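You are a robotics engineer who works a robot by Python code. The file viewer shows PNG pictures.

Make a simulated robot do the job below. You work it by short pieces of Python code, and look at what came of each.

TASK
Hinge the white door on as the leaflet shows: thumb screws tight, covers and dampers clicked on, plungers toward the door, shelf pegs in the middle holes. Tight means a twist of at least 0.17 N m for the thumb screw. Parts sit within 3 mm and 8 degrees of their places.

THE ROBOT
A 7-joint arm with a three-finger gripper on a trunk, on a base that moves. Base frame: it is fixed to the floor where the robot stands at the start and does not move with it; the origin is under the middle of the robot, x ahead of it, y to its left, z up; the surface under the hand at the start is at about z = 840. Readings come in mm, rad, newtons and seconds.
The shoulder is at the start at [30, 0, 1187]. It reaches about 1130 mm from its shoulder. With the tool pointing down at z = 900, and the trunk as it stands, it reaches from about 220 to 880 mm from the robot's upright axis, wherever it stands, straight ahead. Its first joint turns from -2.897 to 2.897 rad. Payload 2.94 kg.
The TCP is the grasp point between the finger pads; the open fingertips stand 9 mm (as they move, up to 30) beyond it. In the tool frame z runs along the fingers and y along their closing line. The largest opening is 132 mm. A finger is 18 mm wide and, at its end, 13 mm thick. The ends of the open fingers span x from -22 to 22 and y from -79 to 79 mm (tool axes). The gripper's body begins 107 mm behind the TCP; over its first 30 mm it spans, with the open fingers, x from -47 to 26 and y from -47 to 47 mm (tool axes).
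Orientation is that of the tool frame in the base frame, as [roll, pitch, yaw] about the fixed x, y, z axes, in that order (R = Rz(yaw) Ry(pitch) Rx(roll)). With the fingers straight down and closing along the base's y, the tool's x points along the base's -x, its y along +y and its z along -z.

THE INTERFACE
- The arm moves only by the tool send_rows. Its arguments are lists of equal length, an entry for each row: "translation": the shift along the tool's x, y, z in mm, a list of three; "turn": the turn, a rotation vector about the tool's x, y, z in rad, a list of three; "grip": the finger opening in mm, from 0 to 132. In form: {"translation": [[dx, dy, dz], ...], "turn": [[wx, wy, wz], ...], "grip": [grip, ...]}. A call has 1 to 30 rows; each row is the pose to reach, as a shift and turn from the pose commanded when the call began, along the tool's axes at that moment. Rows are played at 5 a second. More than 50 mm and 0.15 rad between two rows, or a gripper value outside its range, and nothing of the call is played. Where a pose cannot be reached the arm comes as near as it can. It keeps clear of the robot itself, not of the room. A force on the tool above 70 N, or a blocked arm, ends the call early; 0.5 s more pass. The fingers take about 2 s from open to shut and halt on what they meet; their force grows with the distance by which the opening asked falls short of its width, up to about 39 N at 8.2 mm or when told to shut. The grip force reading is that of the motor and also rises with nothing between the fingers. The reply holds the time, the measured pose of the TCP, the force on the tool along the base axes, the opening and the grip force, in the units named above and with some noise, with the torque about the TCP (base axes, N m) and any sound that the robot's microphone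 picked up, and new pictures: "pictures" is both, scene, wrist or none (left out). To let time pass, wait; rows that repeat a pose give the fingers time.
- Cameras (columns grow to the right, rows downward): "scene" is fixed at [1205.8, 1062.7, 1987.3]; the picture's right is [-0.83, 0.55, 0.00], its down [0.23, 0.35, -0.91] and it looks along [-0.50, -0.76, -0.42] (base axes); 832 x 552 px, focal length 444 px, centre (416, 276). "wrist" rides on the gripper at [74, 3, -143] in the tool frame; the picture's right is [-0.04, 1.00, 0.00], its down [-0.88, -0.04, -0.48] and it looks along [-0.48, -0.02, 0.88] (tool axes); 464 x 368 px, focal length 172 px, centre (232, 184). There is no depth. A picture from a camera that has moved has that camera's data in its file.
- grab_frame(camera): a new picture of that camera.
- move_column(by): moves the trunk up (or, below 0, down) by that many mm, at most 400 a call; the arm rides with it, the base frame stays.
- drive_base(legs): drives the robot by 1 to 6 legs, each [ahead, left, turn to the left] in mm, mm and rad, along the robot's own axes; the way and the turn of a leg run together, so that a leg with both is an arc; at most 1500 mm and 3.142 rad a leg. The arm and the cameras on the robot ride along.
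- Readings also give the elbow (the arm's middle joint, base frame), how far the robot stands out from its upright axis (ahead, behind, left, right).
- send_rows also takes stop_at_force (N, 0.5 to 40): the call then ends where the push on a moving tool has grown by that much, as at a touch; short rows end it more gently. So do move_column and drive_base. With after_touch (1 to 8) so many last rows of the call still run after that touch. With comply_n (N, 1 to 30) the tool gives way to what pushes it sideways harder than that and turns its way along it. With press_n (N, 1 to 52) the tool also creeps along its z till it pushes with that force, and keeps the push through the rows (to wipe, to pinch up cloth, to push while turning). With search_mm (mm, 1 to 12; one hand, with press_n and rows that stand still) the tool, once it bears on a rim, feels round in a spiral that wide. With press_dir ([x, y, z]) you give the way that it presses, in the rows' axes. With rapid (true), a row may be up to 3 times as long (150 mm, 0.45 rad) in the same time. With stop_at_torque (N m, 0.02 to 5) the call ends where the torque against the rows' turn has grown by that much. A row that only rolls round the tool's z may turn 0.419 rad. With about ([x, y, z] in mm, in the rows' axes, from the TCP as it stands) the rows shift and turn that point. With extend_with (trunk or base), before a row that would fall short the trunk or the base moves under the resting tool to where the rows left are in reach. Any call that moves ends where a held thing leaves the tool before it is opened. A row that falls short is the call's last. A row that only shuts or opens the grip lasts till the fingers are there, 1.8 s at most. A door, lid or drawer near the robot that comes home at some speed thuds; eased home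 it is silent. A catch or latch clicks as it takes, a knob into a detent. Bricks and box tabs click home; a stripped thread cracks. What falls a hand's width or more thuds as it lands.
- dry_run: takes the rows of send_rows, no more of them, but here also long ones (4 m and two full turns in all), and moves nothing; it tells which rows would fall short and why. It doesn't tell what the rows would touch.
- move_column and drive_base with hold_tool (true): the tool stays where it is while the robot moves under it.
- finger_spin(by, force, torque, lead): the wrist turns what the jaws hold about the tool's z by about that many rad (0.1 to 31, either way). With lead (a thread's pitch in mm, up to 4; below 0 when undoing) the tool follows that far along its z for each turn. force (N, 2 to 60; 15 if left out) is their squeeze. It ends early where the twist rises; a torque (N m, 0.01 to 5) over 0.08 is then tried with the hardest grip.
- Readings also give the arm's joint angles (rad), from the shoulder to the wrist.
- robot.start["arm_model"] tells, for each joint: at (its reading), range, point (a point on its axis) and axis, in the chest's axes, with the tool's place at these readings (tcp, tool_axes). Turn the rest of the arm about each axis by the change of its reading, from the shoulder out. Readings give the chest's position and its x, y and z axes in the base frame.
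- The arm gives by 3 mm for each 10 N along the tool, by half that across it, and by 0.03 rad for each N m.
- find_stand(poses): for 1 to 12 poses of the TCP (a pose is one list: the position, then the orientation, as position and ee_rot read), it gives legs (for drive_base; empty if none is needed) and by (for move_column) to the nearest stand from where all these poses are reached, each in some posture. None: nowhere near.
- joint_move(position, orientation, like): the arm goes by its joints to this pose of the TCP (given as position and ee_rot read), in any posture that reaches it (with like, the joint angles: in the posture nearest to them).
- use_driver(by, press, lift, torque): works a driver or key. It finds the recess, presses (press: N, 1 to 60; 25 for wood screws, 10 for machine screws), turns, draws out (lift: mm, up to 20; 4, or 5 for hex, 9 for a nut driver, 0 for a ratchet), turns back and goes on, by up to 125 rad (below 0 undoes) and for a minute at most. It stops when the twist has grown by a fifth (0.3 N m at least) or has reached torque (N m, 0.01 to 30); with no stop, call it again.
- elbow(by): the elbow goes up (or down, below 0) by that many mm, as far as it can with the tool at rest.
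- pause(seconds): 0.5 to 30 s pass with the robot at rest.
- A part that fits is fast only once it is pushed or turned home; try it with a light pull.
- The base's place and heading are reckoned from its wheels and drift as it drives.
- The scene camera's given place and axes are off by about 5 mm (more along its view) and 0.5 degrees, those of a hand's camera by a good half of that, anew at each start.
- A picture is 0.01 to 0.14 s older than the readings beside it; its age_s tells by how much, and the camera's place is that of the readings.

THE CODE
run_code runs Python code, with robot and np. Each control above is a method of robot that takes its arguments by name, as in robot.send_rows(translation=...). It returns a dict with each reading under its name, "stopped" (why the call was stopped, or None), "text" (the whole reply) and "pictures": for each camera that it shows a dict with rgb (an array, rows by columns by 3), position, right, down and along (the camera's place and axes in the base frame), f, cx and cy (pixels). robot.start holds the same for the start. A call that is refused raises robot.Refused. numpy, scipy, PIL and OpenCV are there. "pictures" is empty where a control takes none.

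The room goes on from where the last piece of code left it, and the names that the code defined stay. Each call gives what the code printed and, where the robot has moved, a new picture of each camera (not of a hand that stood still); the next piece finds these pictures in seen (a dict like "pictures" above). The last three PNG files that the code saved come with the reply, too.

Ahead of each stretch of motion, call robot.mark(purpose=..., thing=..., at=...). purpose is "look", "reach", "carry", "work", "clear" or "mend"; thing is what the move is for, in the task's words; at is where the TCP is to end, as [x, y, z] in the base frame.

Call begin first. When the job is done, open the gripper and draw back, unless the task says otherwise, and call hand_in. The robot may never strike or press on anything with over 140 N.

Request:
begin()

```text
The code runs in /workdir/runs/start0.
t: 0.0
position: [338.1, -356.1, 1187.1]
ee_rot: [3.14, -0.001, -3.14]
ft_force: [-0.1, -0.1, -0.3]
torque: [0.04, -0.01, -0.02]
grip_width: 132.1
finger_force: 0.1
joint angles: [0.86, -0.063, 0.325, 1.798, 0.002, 1.08, -0.86]
elbow: [81.4, -66.1, 1611.7]
trunk travel left (down, up): [-250.0, 290.0]
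robot x, y, heading: [2.7, 2.2, 0.006]
stands out: [401.0, 270.0, 270.0, 444.0]
chest position: [2.8, -1.6, 1185.6]
chest axes: [[1.0, 0.0, -0.0024], [0.0, 1.0, 0.0012], [0.0024, -0.0012, 1.0]]
at 0 s; pictures: scene, wrist
```

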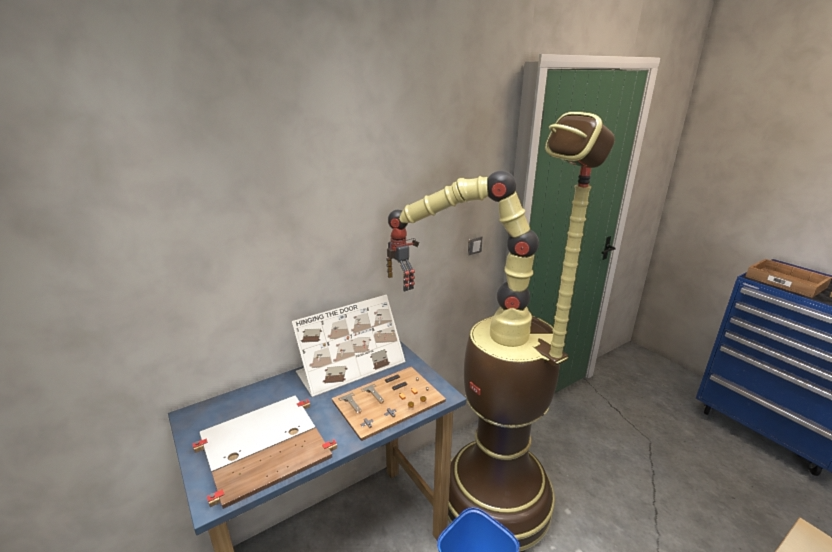

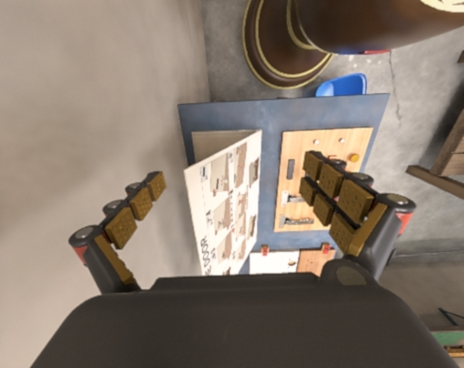

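```python
from PIL import Image
import cv2
s=robot.start
print(s.keys())
print(s['text'])
print(s['arm_model'])
for k,p in s['pictures'].items():
    print(k,{a:b for a,b in p.items() if a!='rgb'})
def crop(rgb,x0,y0,x1,y1,sc,name):
    im=Image.fromarray(rgb[y0:y1,x0:x1].astype(np.uint8)).resize(((x1-x0)*sc,(y1-y0)*sc),Image.LANCZOS); im.save(name)
sc=s['pictures']['scene']['rgb']
crop(sc,280,285,420,405,8,'a.png')
crop(sc,320,355,460,450,8,'b.png')
crop(sc,180,385,350,515,7,'c.png')
```

```text
dict_keys(['stopped', 'text', 't', 'position', 'ee_rot', 'ft_force', 'torque', 'grip_width', 'finger_force', 'joint angles', 'elbow', 'trunk travel left (down, up)', 'robot x, y, heading', 'stands out', 'chest position', 'chest axes', 'pictures', 'arm_model'])
t: 0.0
position: [338.1, -356.1, 1187.1]
ee_rot: [3.14, -0.001, -3.14]
ft_force: [-0.1, -0.1, -0.3]
torque: [0.04, -0.01, -0.02]
grip_width: 132.1
finger_force: 0.1
joint angles: [0.86, -0.063, 0.325, 1.798, 0.002, 1.08, -0.86]
elbow: [81.4, -66.1, 1611.7]
trunk travel left (down, up): [-250.0, 290.0]
robot x, y, heading: [2.7, 2.2, 0.006]
stands out: [401.0, 270.0, 270.0, 444.0]
chest position: [2.8, -1.6, 1185.6]
chest axes: [[1.0, 0.0, -0.0024], [0.0, 1.0, 0.0012], [0.0024, -0.0012, 1.0]]
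{'at': [0.85957, -0.06231, 0.32481, 1.79821, 0.00087, 1.07966, -0.8601], 'range': [[-2.86234, 2.86234], [-1.46608, 2.05949], [-0.45379, 1.65806], [0.03491, 2.56563], [-2.86234, 2.86234], [-2.00713, 2.00713], [-3.00197, 3.00197]], 'point': [[27.6, 1.2, -176.9], [27.2, 1.4, 1.1], [17.6, 12.2, 224.3], [81.2, -61.9, 429.7], [170.1, -165.1, 404.5], [332.0, -352.9, 273.0], [332.3, -353.0, 203.0]], 'axis': [[0.0024, -0.0012, -1.0], [0.7576, 0.6527, 0.001], [0.7576, 0.6527, 0.001], [0.7576, 0.6527, 0.001], [0.577, -0.669, -0.4685], [0.7579, 0.6524, 0.0019], [0.0037, -0.0014, -1.0]], 'slides': [False, False, False, False, False, False, False], 'tcp': [333.0, -353.2, 5.0], 'tool_axes': [[-1.0, -0.0001, -0.0037], [0.0, 1.0, -0.0014], [0.0037, -0.0014, -1.0]]}
scene {'position': array([1205.8, 1062.7, 1987.3]), 'right': array([-0.8333,  0.5528,  0.    ]), 'down': array([ 0.2323,  0.3502, -0.9074]), 'along': array([-0.5016, -0.7562, -0.4203]), 'f': 443.6, 'cx': 416.0, 'cy': 276.0, 'age_s': 0.034}
wrist {'position': array([ 265. , -352.8, 1329.9]), 'right': array([4.220e-02, 9.991e-01, 9.000e-04]), 'down': array([ 0.879 , -0.0375,  0.4753]), 'along': array([ 0.4749, -0.0193, -0.8798]), 'f': 172.4, 'cx': 232.0, 'cy': 184.0, 'age_s': 0.034}
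at 0 s; pictures: a.png, b.png, c.png
```

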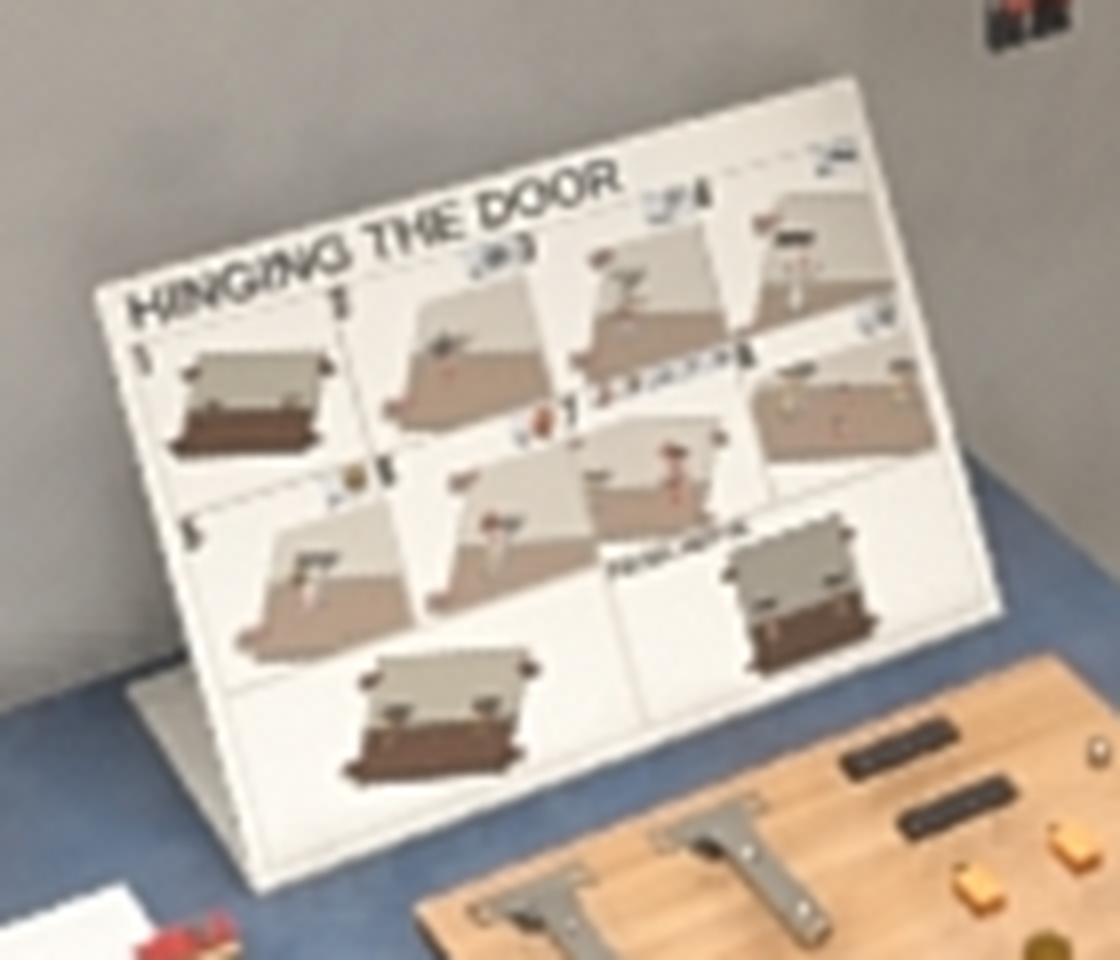

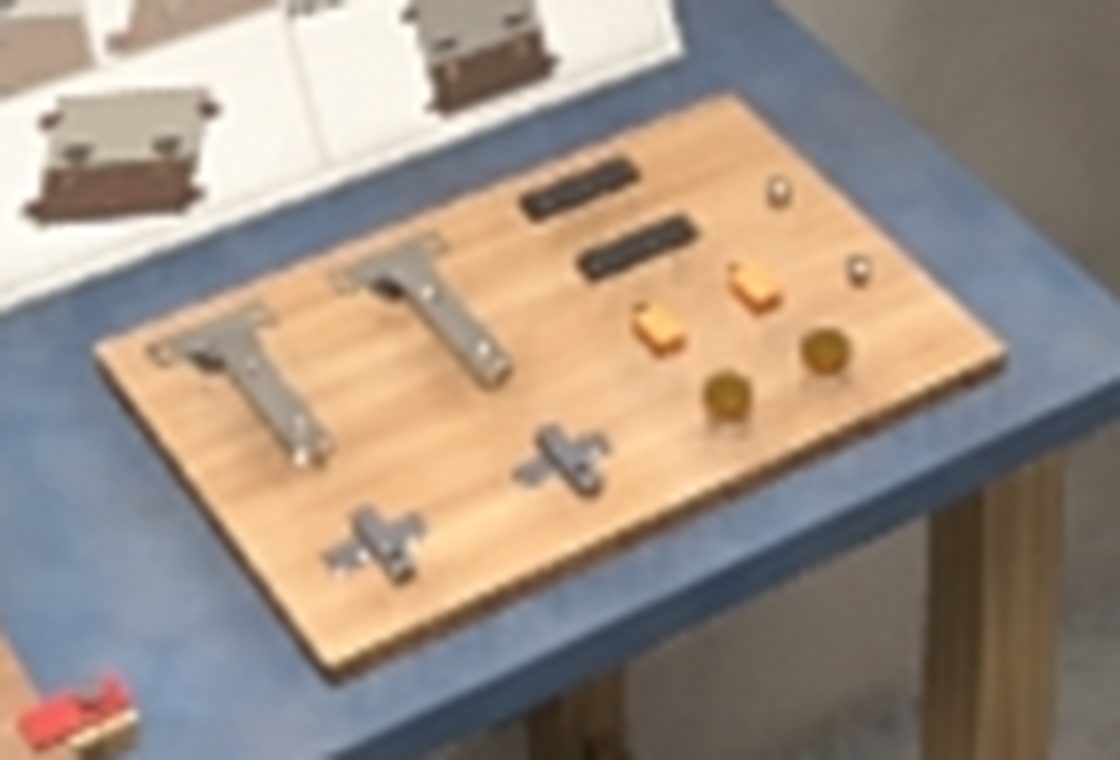

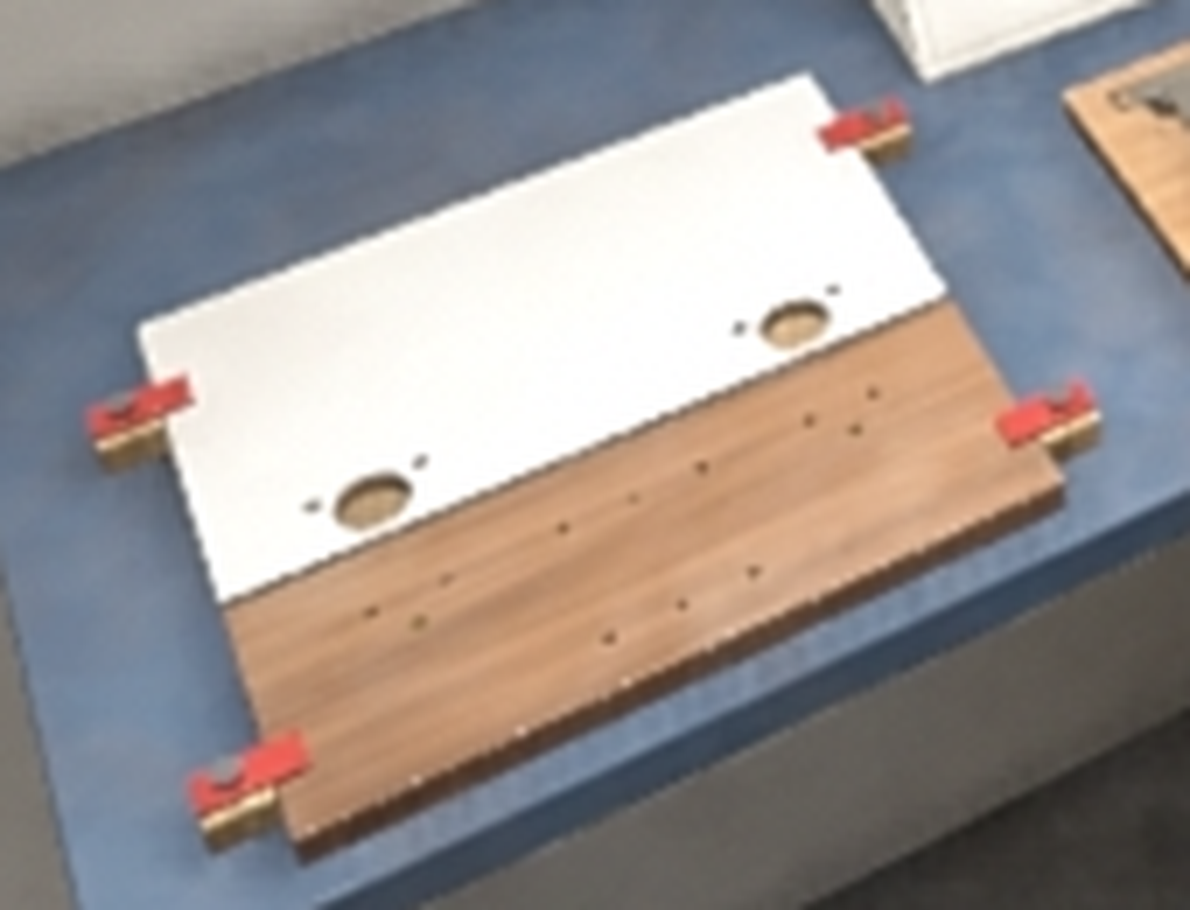

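```python
from scipy.spatial.transform import Rotation as Rot
def ray(p,u,v):
    d=p['along']+p['right']*(u-p['cx'])/p['f']+p['down']*(v-p['cy'])/p['f']
    return d/np.linalg.norm(d)
def hit(p,u,v,z):
    d=ray(p,u,v); t=(z-p['position'][2])/d[2]; return p['position']+t*d
def proj(p,X):
    d=np.asarray(X,float)-p['position']
    zz=d@p['along']
    return np.stack([p['cx']+p['f']*(d@p['right'])/zz,p['cy']+p['f']*(d@p['down'])/zz],-1)
def avg(cam,n=8):
    ps=[robot.grab_frame(camera=cam)['pictures'][cam] for i in range(n)]
    p=dict(ps[-1]); p['rgb']=np.mean([q['rgb'].astype(float) for q in ps],0)
    for k in ['position','right','down','along']: p[k]=np.mean([q[k] for q in ps],0)
    return p
S0=avg('scene',12)
W0=avg('wrist',8)
r=robot.grab_frame(camera='wrist'); print(r['text'])
crop(S0['rgb'],285,290,410,400,10,'a.png')
crop(W0['rgb'],160,80,400,290,5,'b.png')
for n,(u,v) in dict(tFL=(195,532),tBL=(168,412),tFR=(466,400),tray1=(332,399),tray2=(411,367),tray3=(446,399),tray4=(362,438),d1=(200,431.5),d2=(295,395),d3=(315,426.5),d4=(211,471),p1=(223,505),p2=(332,453),lf1=(312,396),lf2=(405,361)).items():
    print(n,hit(S0,u,v,840).round(),hit(S0,u,v,858).round())
print(hit(S0,478,525,300),hit(S0,478,525,450))
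```

```text
taken
tFL [1264.   55.  840.] [1263.   70.  858.]
tBL [1264. -511.  840.] [1263. -486.  858.]
tFR [303.  48. 840.] [317.  64. 858.]
tray1 [ 729. -241.  840.] [ 736. -221.  858.]
tray2 [ 365. -244.  840.] [ 378. -223.  858.]
tray3 [363.   1. 840.] [376.  18. 858.]
tray4 [725.   1. 840.] [732.  18. 858.]
d1 [1183. -340.  840.] [1184. -318.  858.]
d2 [ 839. -343.  840.] [ 845. -321.  858.]
d3 [ 839. -140.  840.] [ 844. -121.  858.]
d4 [1186. -139.  840.] [1186. -120.  858.]
p1 [1181.    9.  840.] [1181.   26.  858.]
p2 [838.   5. 840.] [843.  22. 858.]
lf1 [ 786. -301.  840.] [ 793. -279.  858.]
lf2 [ 363. -294.  840.] [ 376. -273.  858.]
[320.67072088 187.20522985 300.        ] [399.35820494 265.03621161 450.        ]
at 0 s; pictures: a.png, b.png
```

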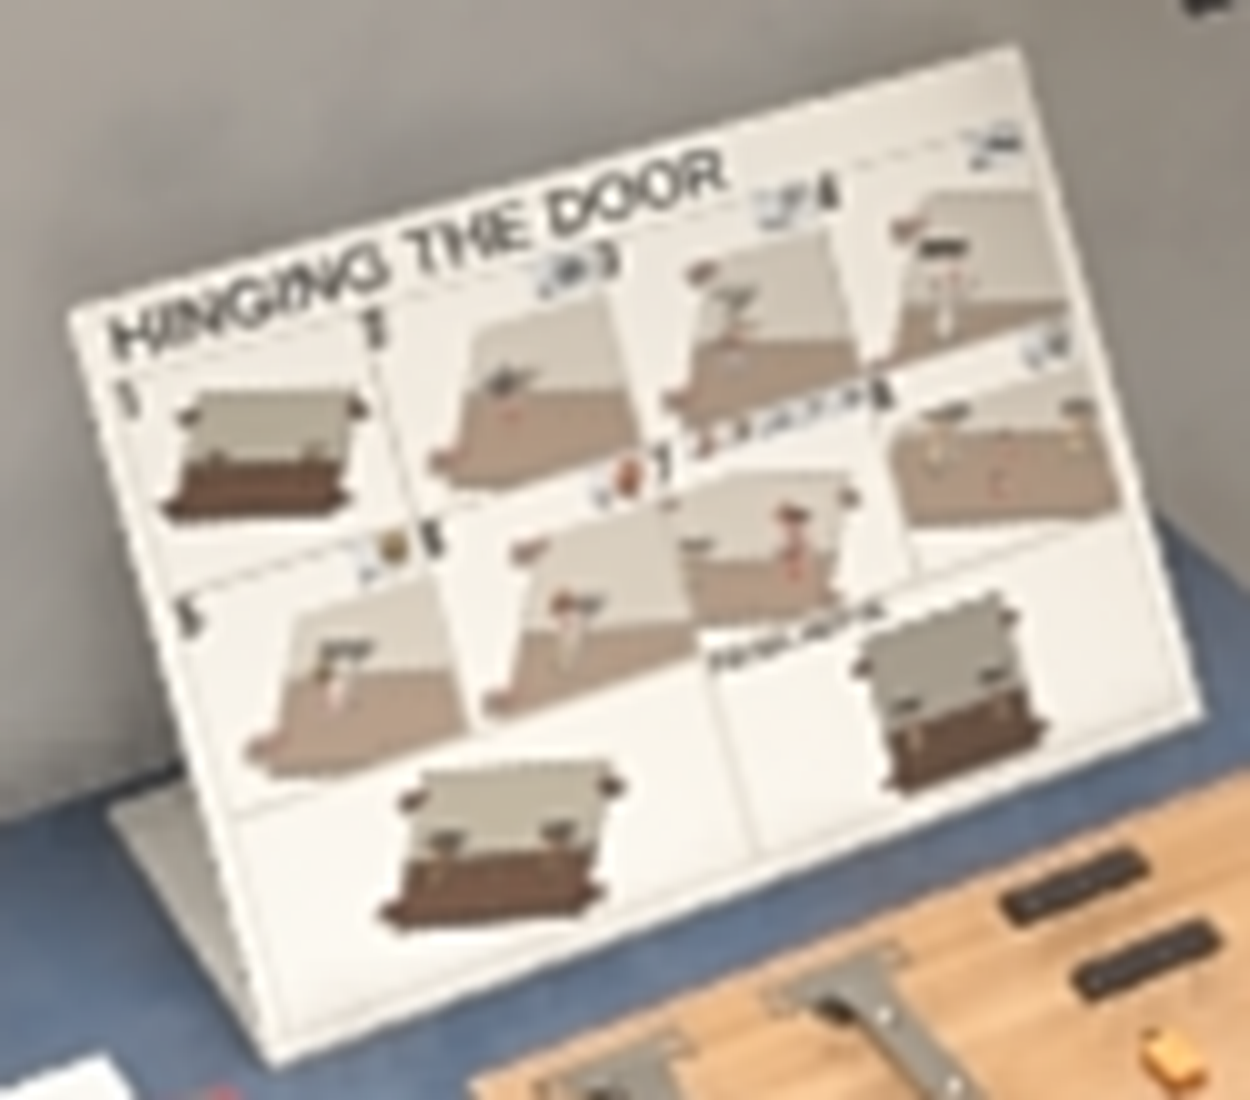

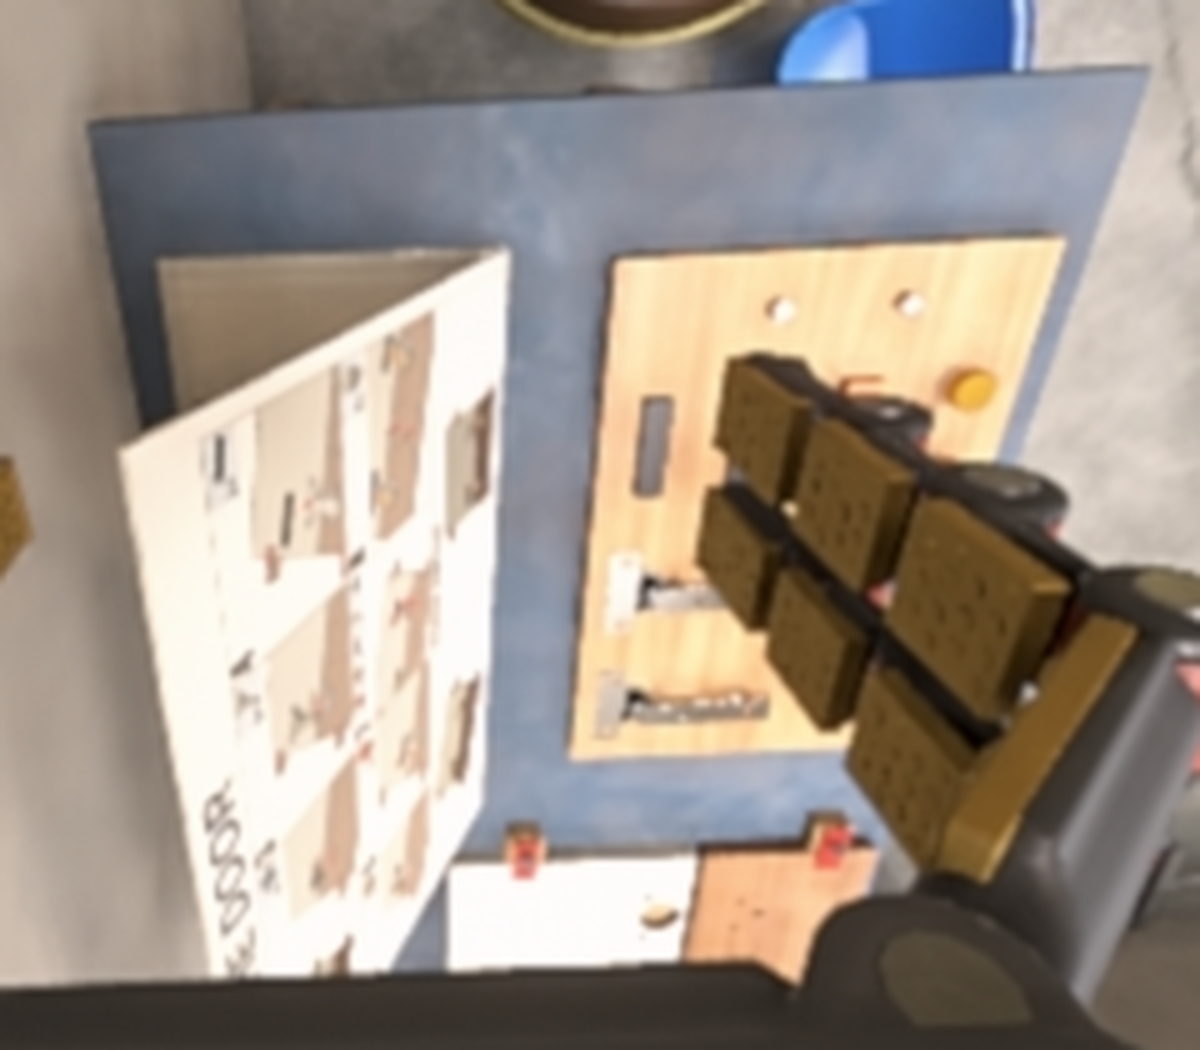

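```python
crop(S0['rgb'],400,420,600,552,6,'a.png')
crop(W0['rgb'],230,0,464,368,4,'b.png')
Image.fromarray(S0['rgb'].astype(np.uint8)).resize((1664,1104),Image.LANCZOS).save('c.png')
for uv in [(408,168),(437,165),(430,305),(440,335),(210,95),(183,0)]:
    print(uv,hit(W0,*uv,0).round())
for z in (250,300,350,400):
    print(z,[hit(S0,*uv,z).round()[:2] for uv in [(474,508),(438,538),(519,545)]],[hit(W0,*uv,z).round()[:2] for uv in [(316,95),(325,82),(362,73),(367,92)]])
print(hit(S0,801,518,750),hit(S0,801,518,900),hit(S0,706,414,0),hit(S0,816,474,0),hit(S0,634,341,0),hit(S0,590,378,0))
```

```text
(408, 168) [ 894. 1094.   -0.]
(437, 165) [ 877. 1322.    0.]
(430, 305) [3047. 2335.    0.]
(440, 335) [3991. 2964.    0.]
(210, 95) [ 284. -503.    0.]
(183, 0) [-191. -605.    0.]
250 [array([256.,  90.]), array([469., 114.]), array([214., 319.])] [array([305., 115.]), array([244., 151.]), array([211., 338.]), array([302., 394.])]
300 [array([284., 118.]), array([490., 142.]), array([242., 340.])] [array([303.,  93.]), array([245., 128.]), array([214., 306.]), array([300., 359.])]
350 [array([311., 146.]), array([511., 169.]), array([271., 362.])] [array([301.,  71.]), array([246., 105.]), array([216., 274.]), array([299., 325.])]
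400 [array([338., 174.]), array([532., 196.]), array([299., 383.])] [array([299.,  50.]), array([247.,  81.]), array([219., 242.]), array([297., 290.])]
[-278.56569576  947.28802898  750.        ] [-98.61349794 961.27962007 900.        ] [-1549.48982836   254.10773312     0.        ] [-1561.65526957   818.48380958     0.        ] [-1944.63183397  -493.42310279     0.        ] [-1.24313418e+03 -3.87123016e+02 -2.27373675e-13]
at 0 s; pictures: a.png, b.png, c.png
```

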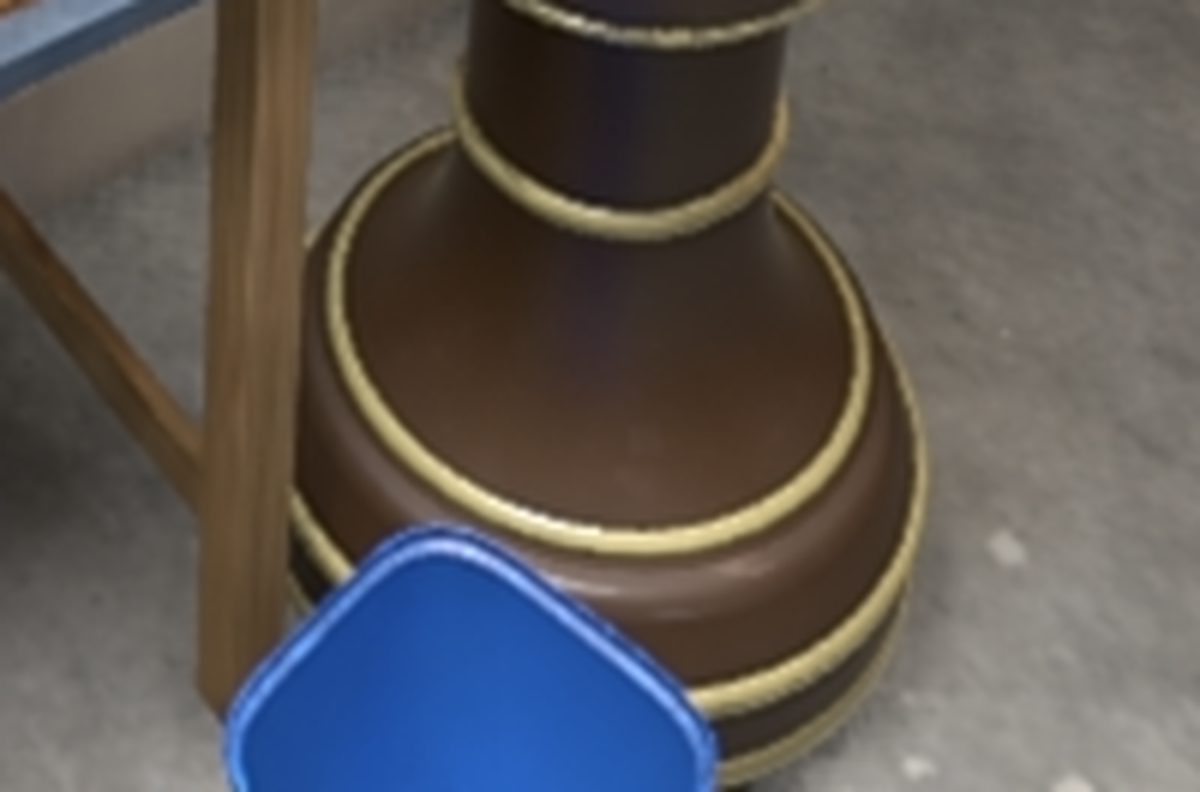

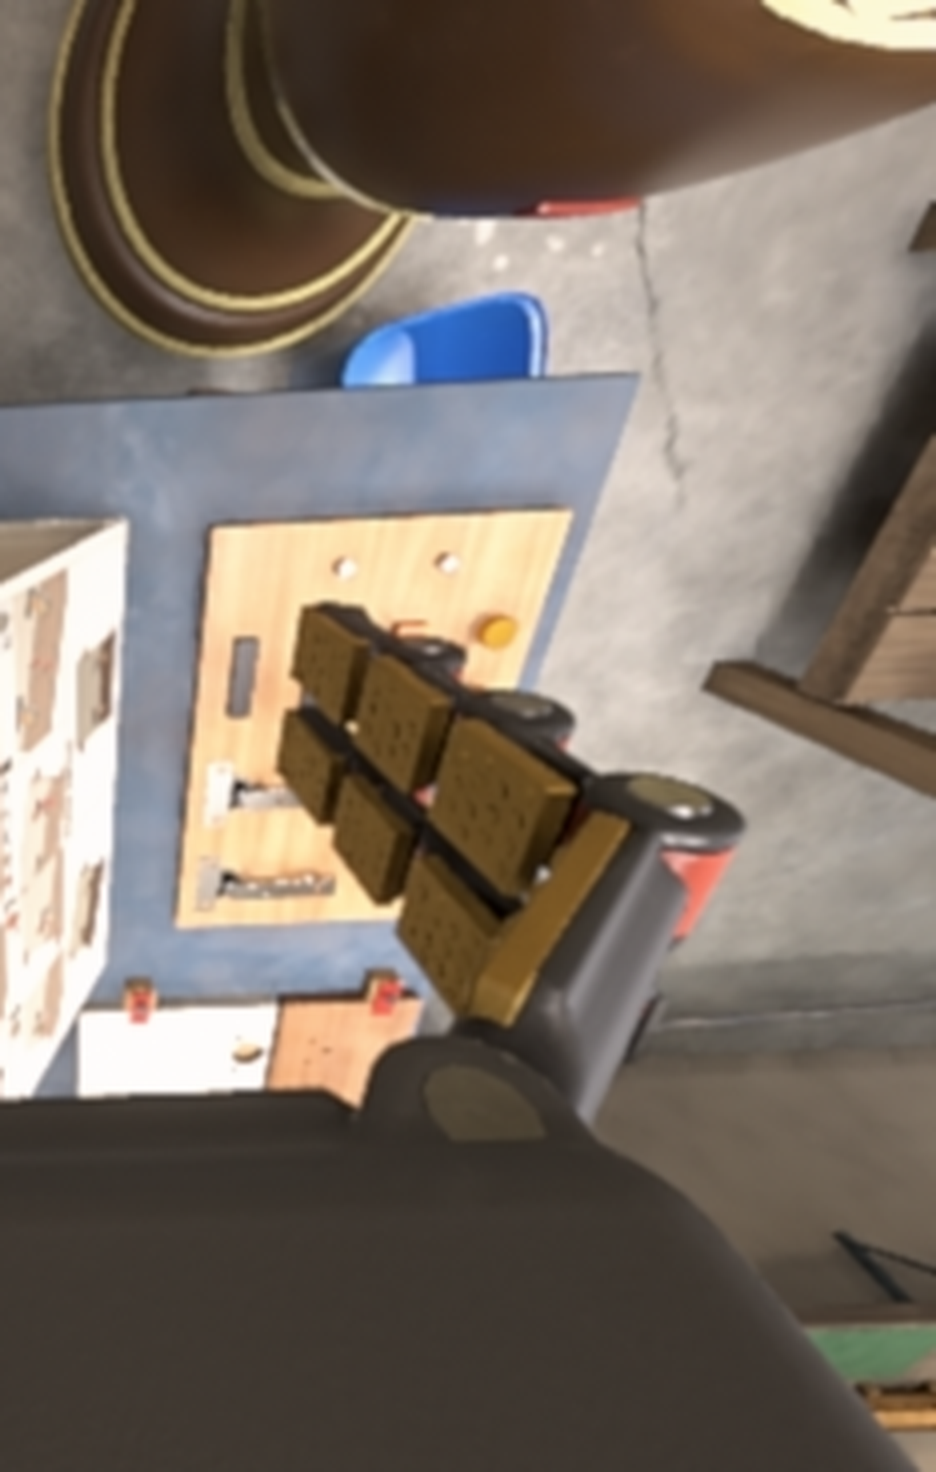

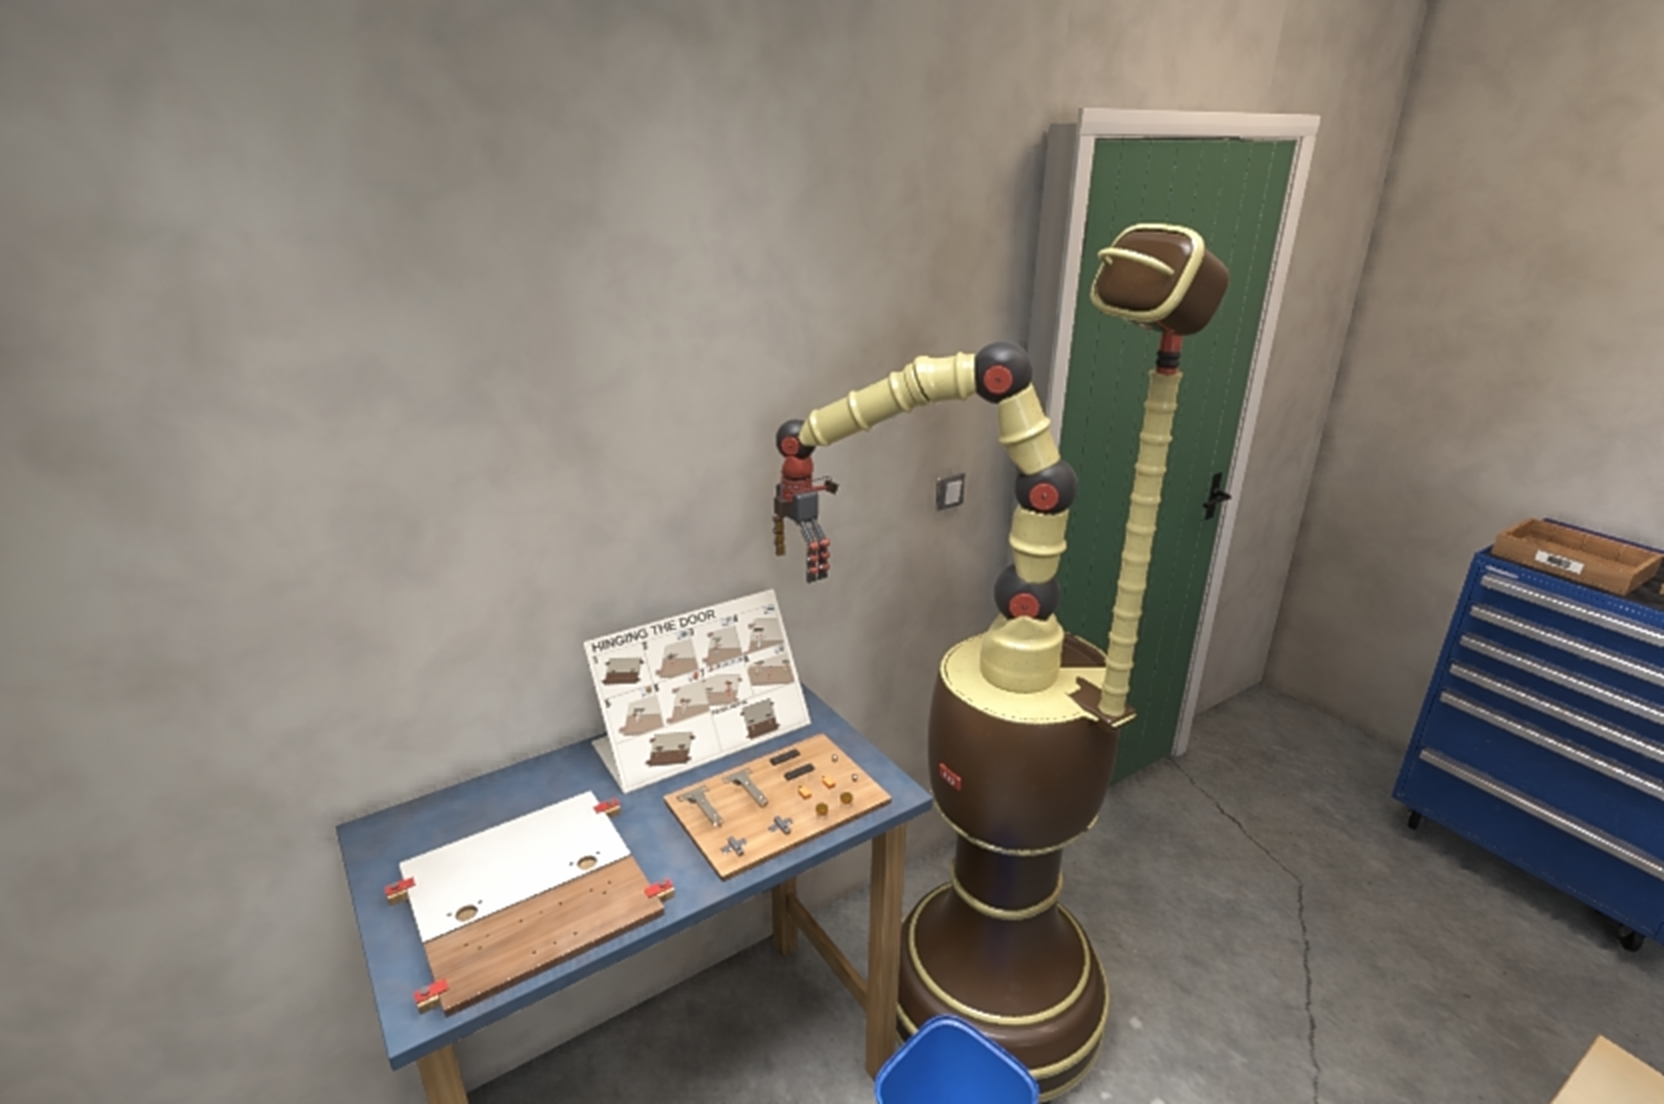

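```python
for uv in [(458,61),(406,171),(409,165),(430,172),(464,198),(464,186),(464,108)]:
    print(uv,[hit(W0,*uv,z).round() for z in (0,150,300)])
print('mast',[hit(S0,557,358,z).round() for z in (950,1000,1050)],[hit(S0,568,358,z).round() for z in (950,1000,1050)])
print('head',[hit(S0,582,140,z).round() for z in (1600,1700,1750)])
print(proj(S0,[30,0,1010]),proj(S0,[30,0,1187]),proj(S0,[81,-66,1612]),proj(S0,[338,-356,1187]))
im=cv2.resize(S0['rgb'].astype(np.uint8),None,fx=2,fy=2,interpolation=cv2.INTER_CUBIC)
for r_,z in [(270,60),(270,120),(210,280),(180,1000)]:
    P=np.array([[r_*np.cos(a),r_*np.sin(a),z] for a in np.linspace(0,6.283,60)])
    cv2.polylines(im,[(proj(S0,P)*2).astype(np.int32)],True,(255,0,0),1)
Image.fromarray(im[500:,700:1300]).save('a.png')
```

```text
(458, 61) [array([ 159., 1086.,    0.]), array([171., 923., 150.]), array([183., 761., 300.])]
(406, 171) [array([ 921., 1089.,   -0.]), array([847., 927., 150.]), array([773., 764., 300.])]
(409, 165) [array([ 867., 1090.,    0.]), array([799., 928., 150.]), array([731., 765., 300.])]
(430, 172) [array([ 939., 1296.,    0.]), array([ 863., 1110.,  150.]), array([787., 924., 300.])]
(464, 198) [array([1220., 1740.,    0.]), array([1112., 1504.,  150.]), array([1004., 1268.,  300.])]
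(464, 186) [array([1090., 1665.,    0.]), array([ 997., 1438.,  150.]), array([ 904., 1210.,  300.])]
(464, 108) [array([ 441., 1287.,    0.]), array([ 421., 1102.,  150.]), array([401., 917., 300.])]
mast [array([-71., 153., 950.]), array([  -9.,  197., 1000.]), array([  53.,  241., 1050.])] [array([-107.,  177.,  950.]), array([ -44.,  220., 1000.]), array([  20.,  262., 1050.])]
head [array([-1205.,  -727.,  1600.]), array([-583., -265., 1700.]), array([-271.,  -34., 1750.])]
[512.46579828 335.38080188] [516.61457335 296.74599563] [504.22957496 187.02030445] [401.30061078 282.67959118]
at 0 s; pictures: a.png
```

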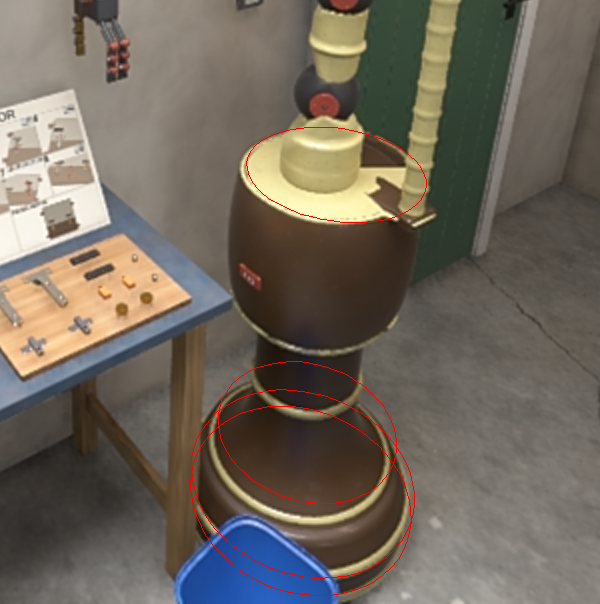

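```python
robot.mark(purpose="reach",thing="mounting plate (drive to the table's long side)",at=[488,320,1187])
r=robot.drive_base(legs=[[-120,440,0],[270,235,0]])
print(r['text'])
```

```text
t: 5.6
position: [494.1, 327.3, 1187.0]
ee_rot: [3.14, -0.004, -3.138]
ft_force: [-0.6, 0.7, 0.5]
torque: [-0.03, 0.04, 0.0]
grip_width: 132.1
finger_force: 0.0
joint angles: [0.859, -0.061, 0.325, 1.796, 0.0, 1.082, -0.86]
elbow: [239.2, 621.0, 1614.4]
trunk travel left (down, up): [-250.0, 290.0]
robot x, y, heading: [153.8, 680.1, -0.0]
stands out: [402.0, 300.0, 271.0, 444.0]
chest position: [156.6, 680.2, 1185.3]
chest axes: [[1.0, 0.0043, -0.0027], [-0.0043, 1.0, 0.0011], [0.0027, -0.0011, 1.0]]
at 6 s; pictures: scene, wrist
```

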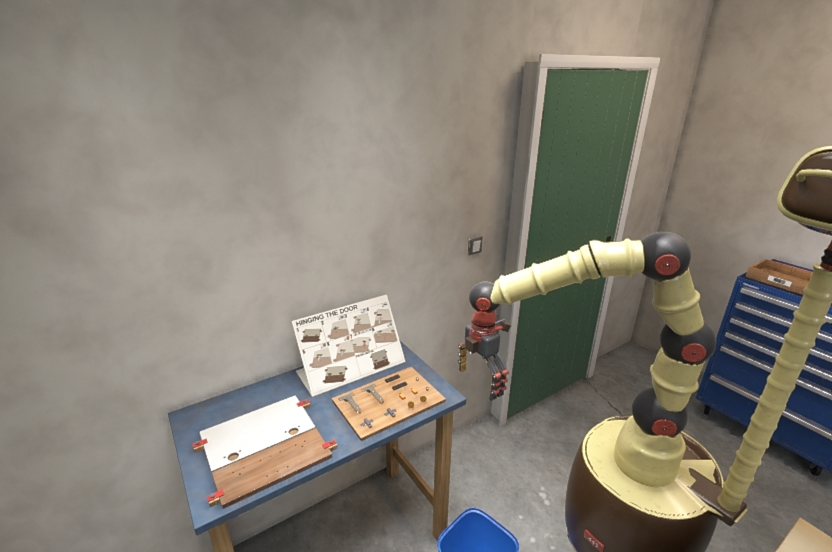

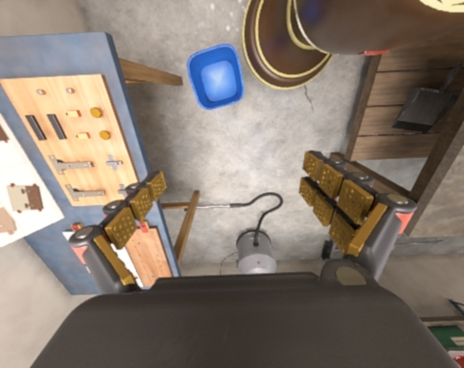

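```python
W1=avg('wrist',6)
for n,uv,z in [('hose',(270,193),20),('hose',(232,205),20),('hose2',(281,200),20),('wand',(200,206),20),('leg',(197,191),0),('leg2',(181,80),0),('vac',(254,230),0),('bench',(349,159),0),('bin',(241,97),280),('bin',(205,109),280),('bin',(233,46),280),('bin',(187,60),280),('hose hi',(270,193),200)]:
    print(n,hit(W1,*uv,z).round())
crop(W1['rgb'],0,30,300,300,4,'a.png')
```

```text
hose [1226.  638.   20.]
hose [1342.  296.   20.]
hose2 [1305.  743.   20.]
wand [ 1.342e+03 -1.000e+00  2.000e+01]
leg [1192.  -12.    0.]
leg2 [340.  -3.   0.]
vac [1675.  508.    0.]
bench [ 940. 1264.    0.]
bin [448. 379. 280.]
bin [500. 176. 280.]
bin [226. 343. 280.]
bin [273. 112. 280.]
hose hi [1116.  596.  200.]
at 6 s; pictures: a.png
```

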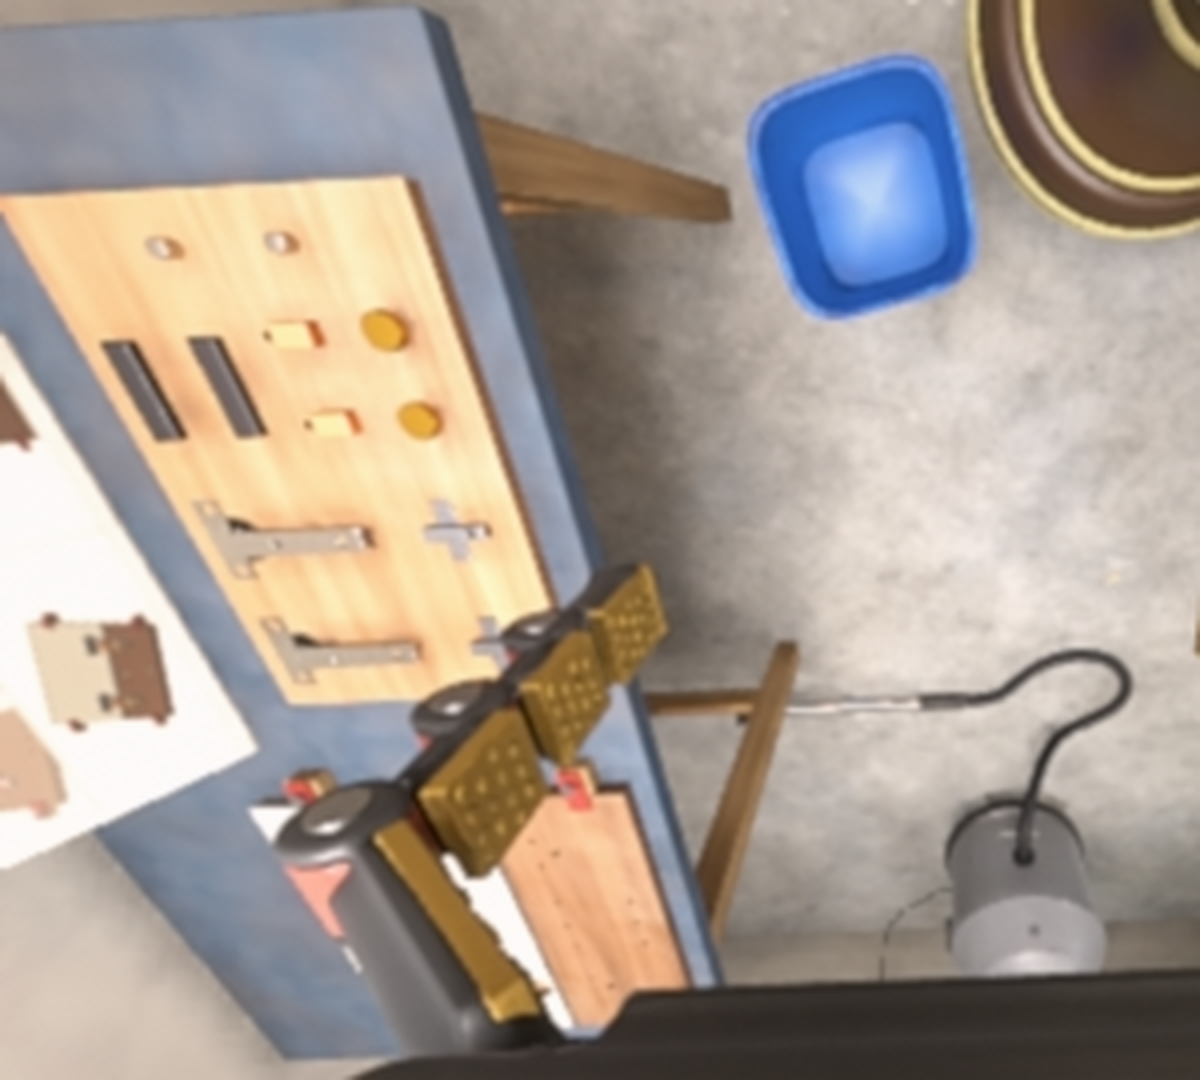

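```python
robot.mark(purpose="reach",thing="mounting plate (drive to the table's long side)",at=[1150,50,1187])
r=robot.drive_base(legs=[[450,25,0],[210,-300,0]])
print(r['text'])
```

```text
t: 11.5
position: [1152.6, 60.5, 1188.6]
ee_rot: [3.14, -0.002, -3.137]
ft_force: [0.3, 0.2, 0.5]
torque: [-0.01, -0.01, -0.04]
grip_width: 132.1
finger_force: 0.3
joint angles: [0.86, -0.068, 0.325, 1.801, 0.0, 1.082, -0.86]
elbow: [903.5, 352.0, 1615.6]
trunk travel left (down, up): [-250.0, 290.0]
robot x, y, heading: [819.8, 411.1, 0.009]
stands out: [399.0, 299.0, 273.0, 442.0]
chest position: [816.8, 411.6, 1185.6]
chest axes: [[1.0, 0.0052, -0.0014], [-0.0052, 1.0, 0.0002], [0.0014, -0.0002, 1.0]]
at 11 s; pictures: scene, wrist
```

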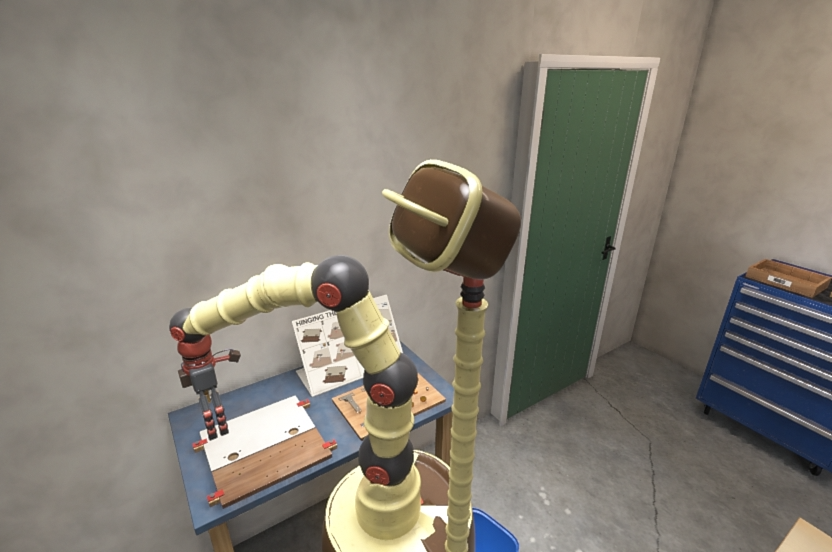

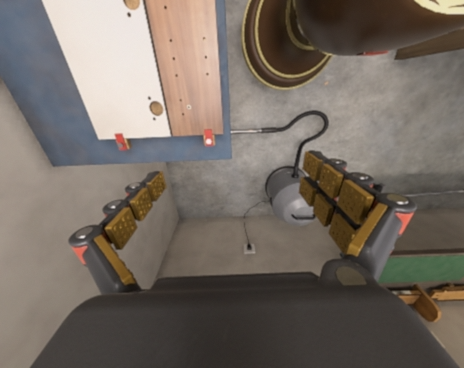

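```python
from scipy.spatial.transform import Slerp
ps=[robot.grab_frame(camera='wrist') for i in range(8)]
print(ps[0].keys())
for q in ps: print(q['pictures']['wrist']['position'],q['pictures']['wrist']['along'],q['pictures']['wrist']['right'])
def Rof(r): return Rot.from_euler('xyz',r['ee_rot']).as_matrix()
def Rc(p): return np.stack([p['right'],p['down'],p['along']],1)
print(Rof(r).T@(seen['wrist']['position']-r['position']),Rof(r).T@Rc(seen['wrist']))
print(Rof(s).T@(s['pictures']['wrist']['position']-s['position']),Rof(s).T@Rc(s['pictures']['wrist']))
for uv,x in [((292,321),786),((386.5,294.5),363)]:
    d=ray(S0,*uv); print(S0['position']+d*(x-S0['position'][0])/d[0])
W2=avg('wrist',8)
crop(W2['rgb'],80,0,240,160,7,'a.png')
print(hit(W2,156,107,858),hit(S0,233.3,456.7,858),hit(W2,178,216,0))
```

```text
dict_keys(['stopped', 'text', 'taken', 'pictures'])
[1081.2   63.6 1331.9] [ 0.4753 -0.0176 -0.8797] [3.850e-02 9.993e-01 7.000e-04]
[1081.2   63.6 1331.9] [ 0.4753 -0.0176 -0.8797] [3.850e-02 9.993e-01 7.000e-04]
[1081.2   63.6 1331.9] [ 0.4753 -0.0176 -0.8797] [3.850e-02 9.993e-01 7.000e-04]
[1081.2   63.6 1331.9] [ 0.4753 -0.0176 -0.8797] [3.850e-02 9.993e-01 7.000e-04]
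[1081.2   63.6 1331.9] [ 0.4753 -0.0176 -0.8797] [3.850e-02 9.993e-01 7.000e-04]
[1081.2   63.6 1331.9] [ 0.4753 -0.0176 -0.8797] [3.850e-02 9.993e-01 7.000e-04]
[1081.2   63.6 1331.9] [ 0.4753 -0.0176 -0.8797] [3.850e-02 9.993e-01 7.000e-04]
[1081.2   63.6 1331.9] [ 0.4753 -0.0176 -0.8797] [3.850e-02 9.993e-01 7.000e-04]
[  71.67146686    3.6558766  -143.15130249] [[-4.30875304e-02 -8.77880705e-01 -4.76972605e-01]
 [ 9.99112630e-01 -3.74762556e-02 -2.11822101e-02]
 [ 8.05064089e-04 -4.77417007e-01  8.78715191e-01]]
[  73.23741496    3.64372872 -142.72121177] [[-4.37902441e-02 -8.78463421e-01 -4.75748222e-01]
 [ 9.99031759e-01 -3.81414576e-02 -2.14567600e-02]
 [ 6.47320957e-04 -4.76240051e-01  8.79291634e-01]]
[ 786.         -436.30614158 1109.76925481]
[ 363.         -440.1742293  1102.70548165]
[1109.71612888 -128.51090913  858.        ] [1114.63013416 -139.92935487  858.        ] [2135.08350174 -503.30961851    0.        ]
at 11 s; pictures: a.png
```

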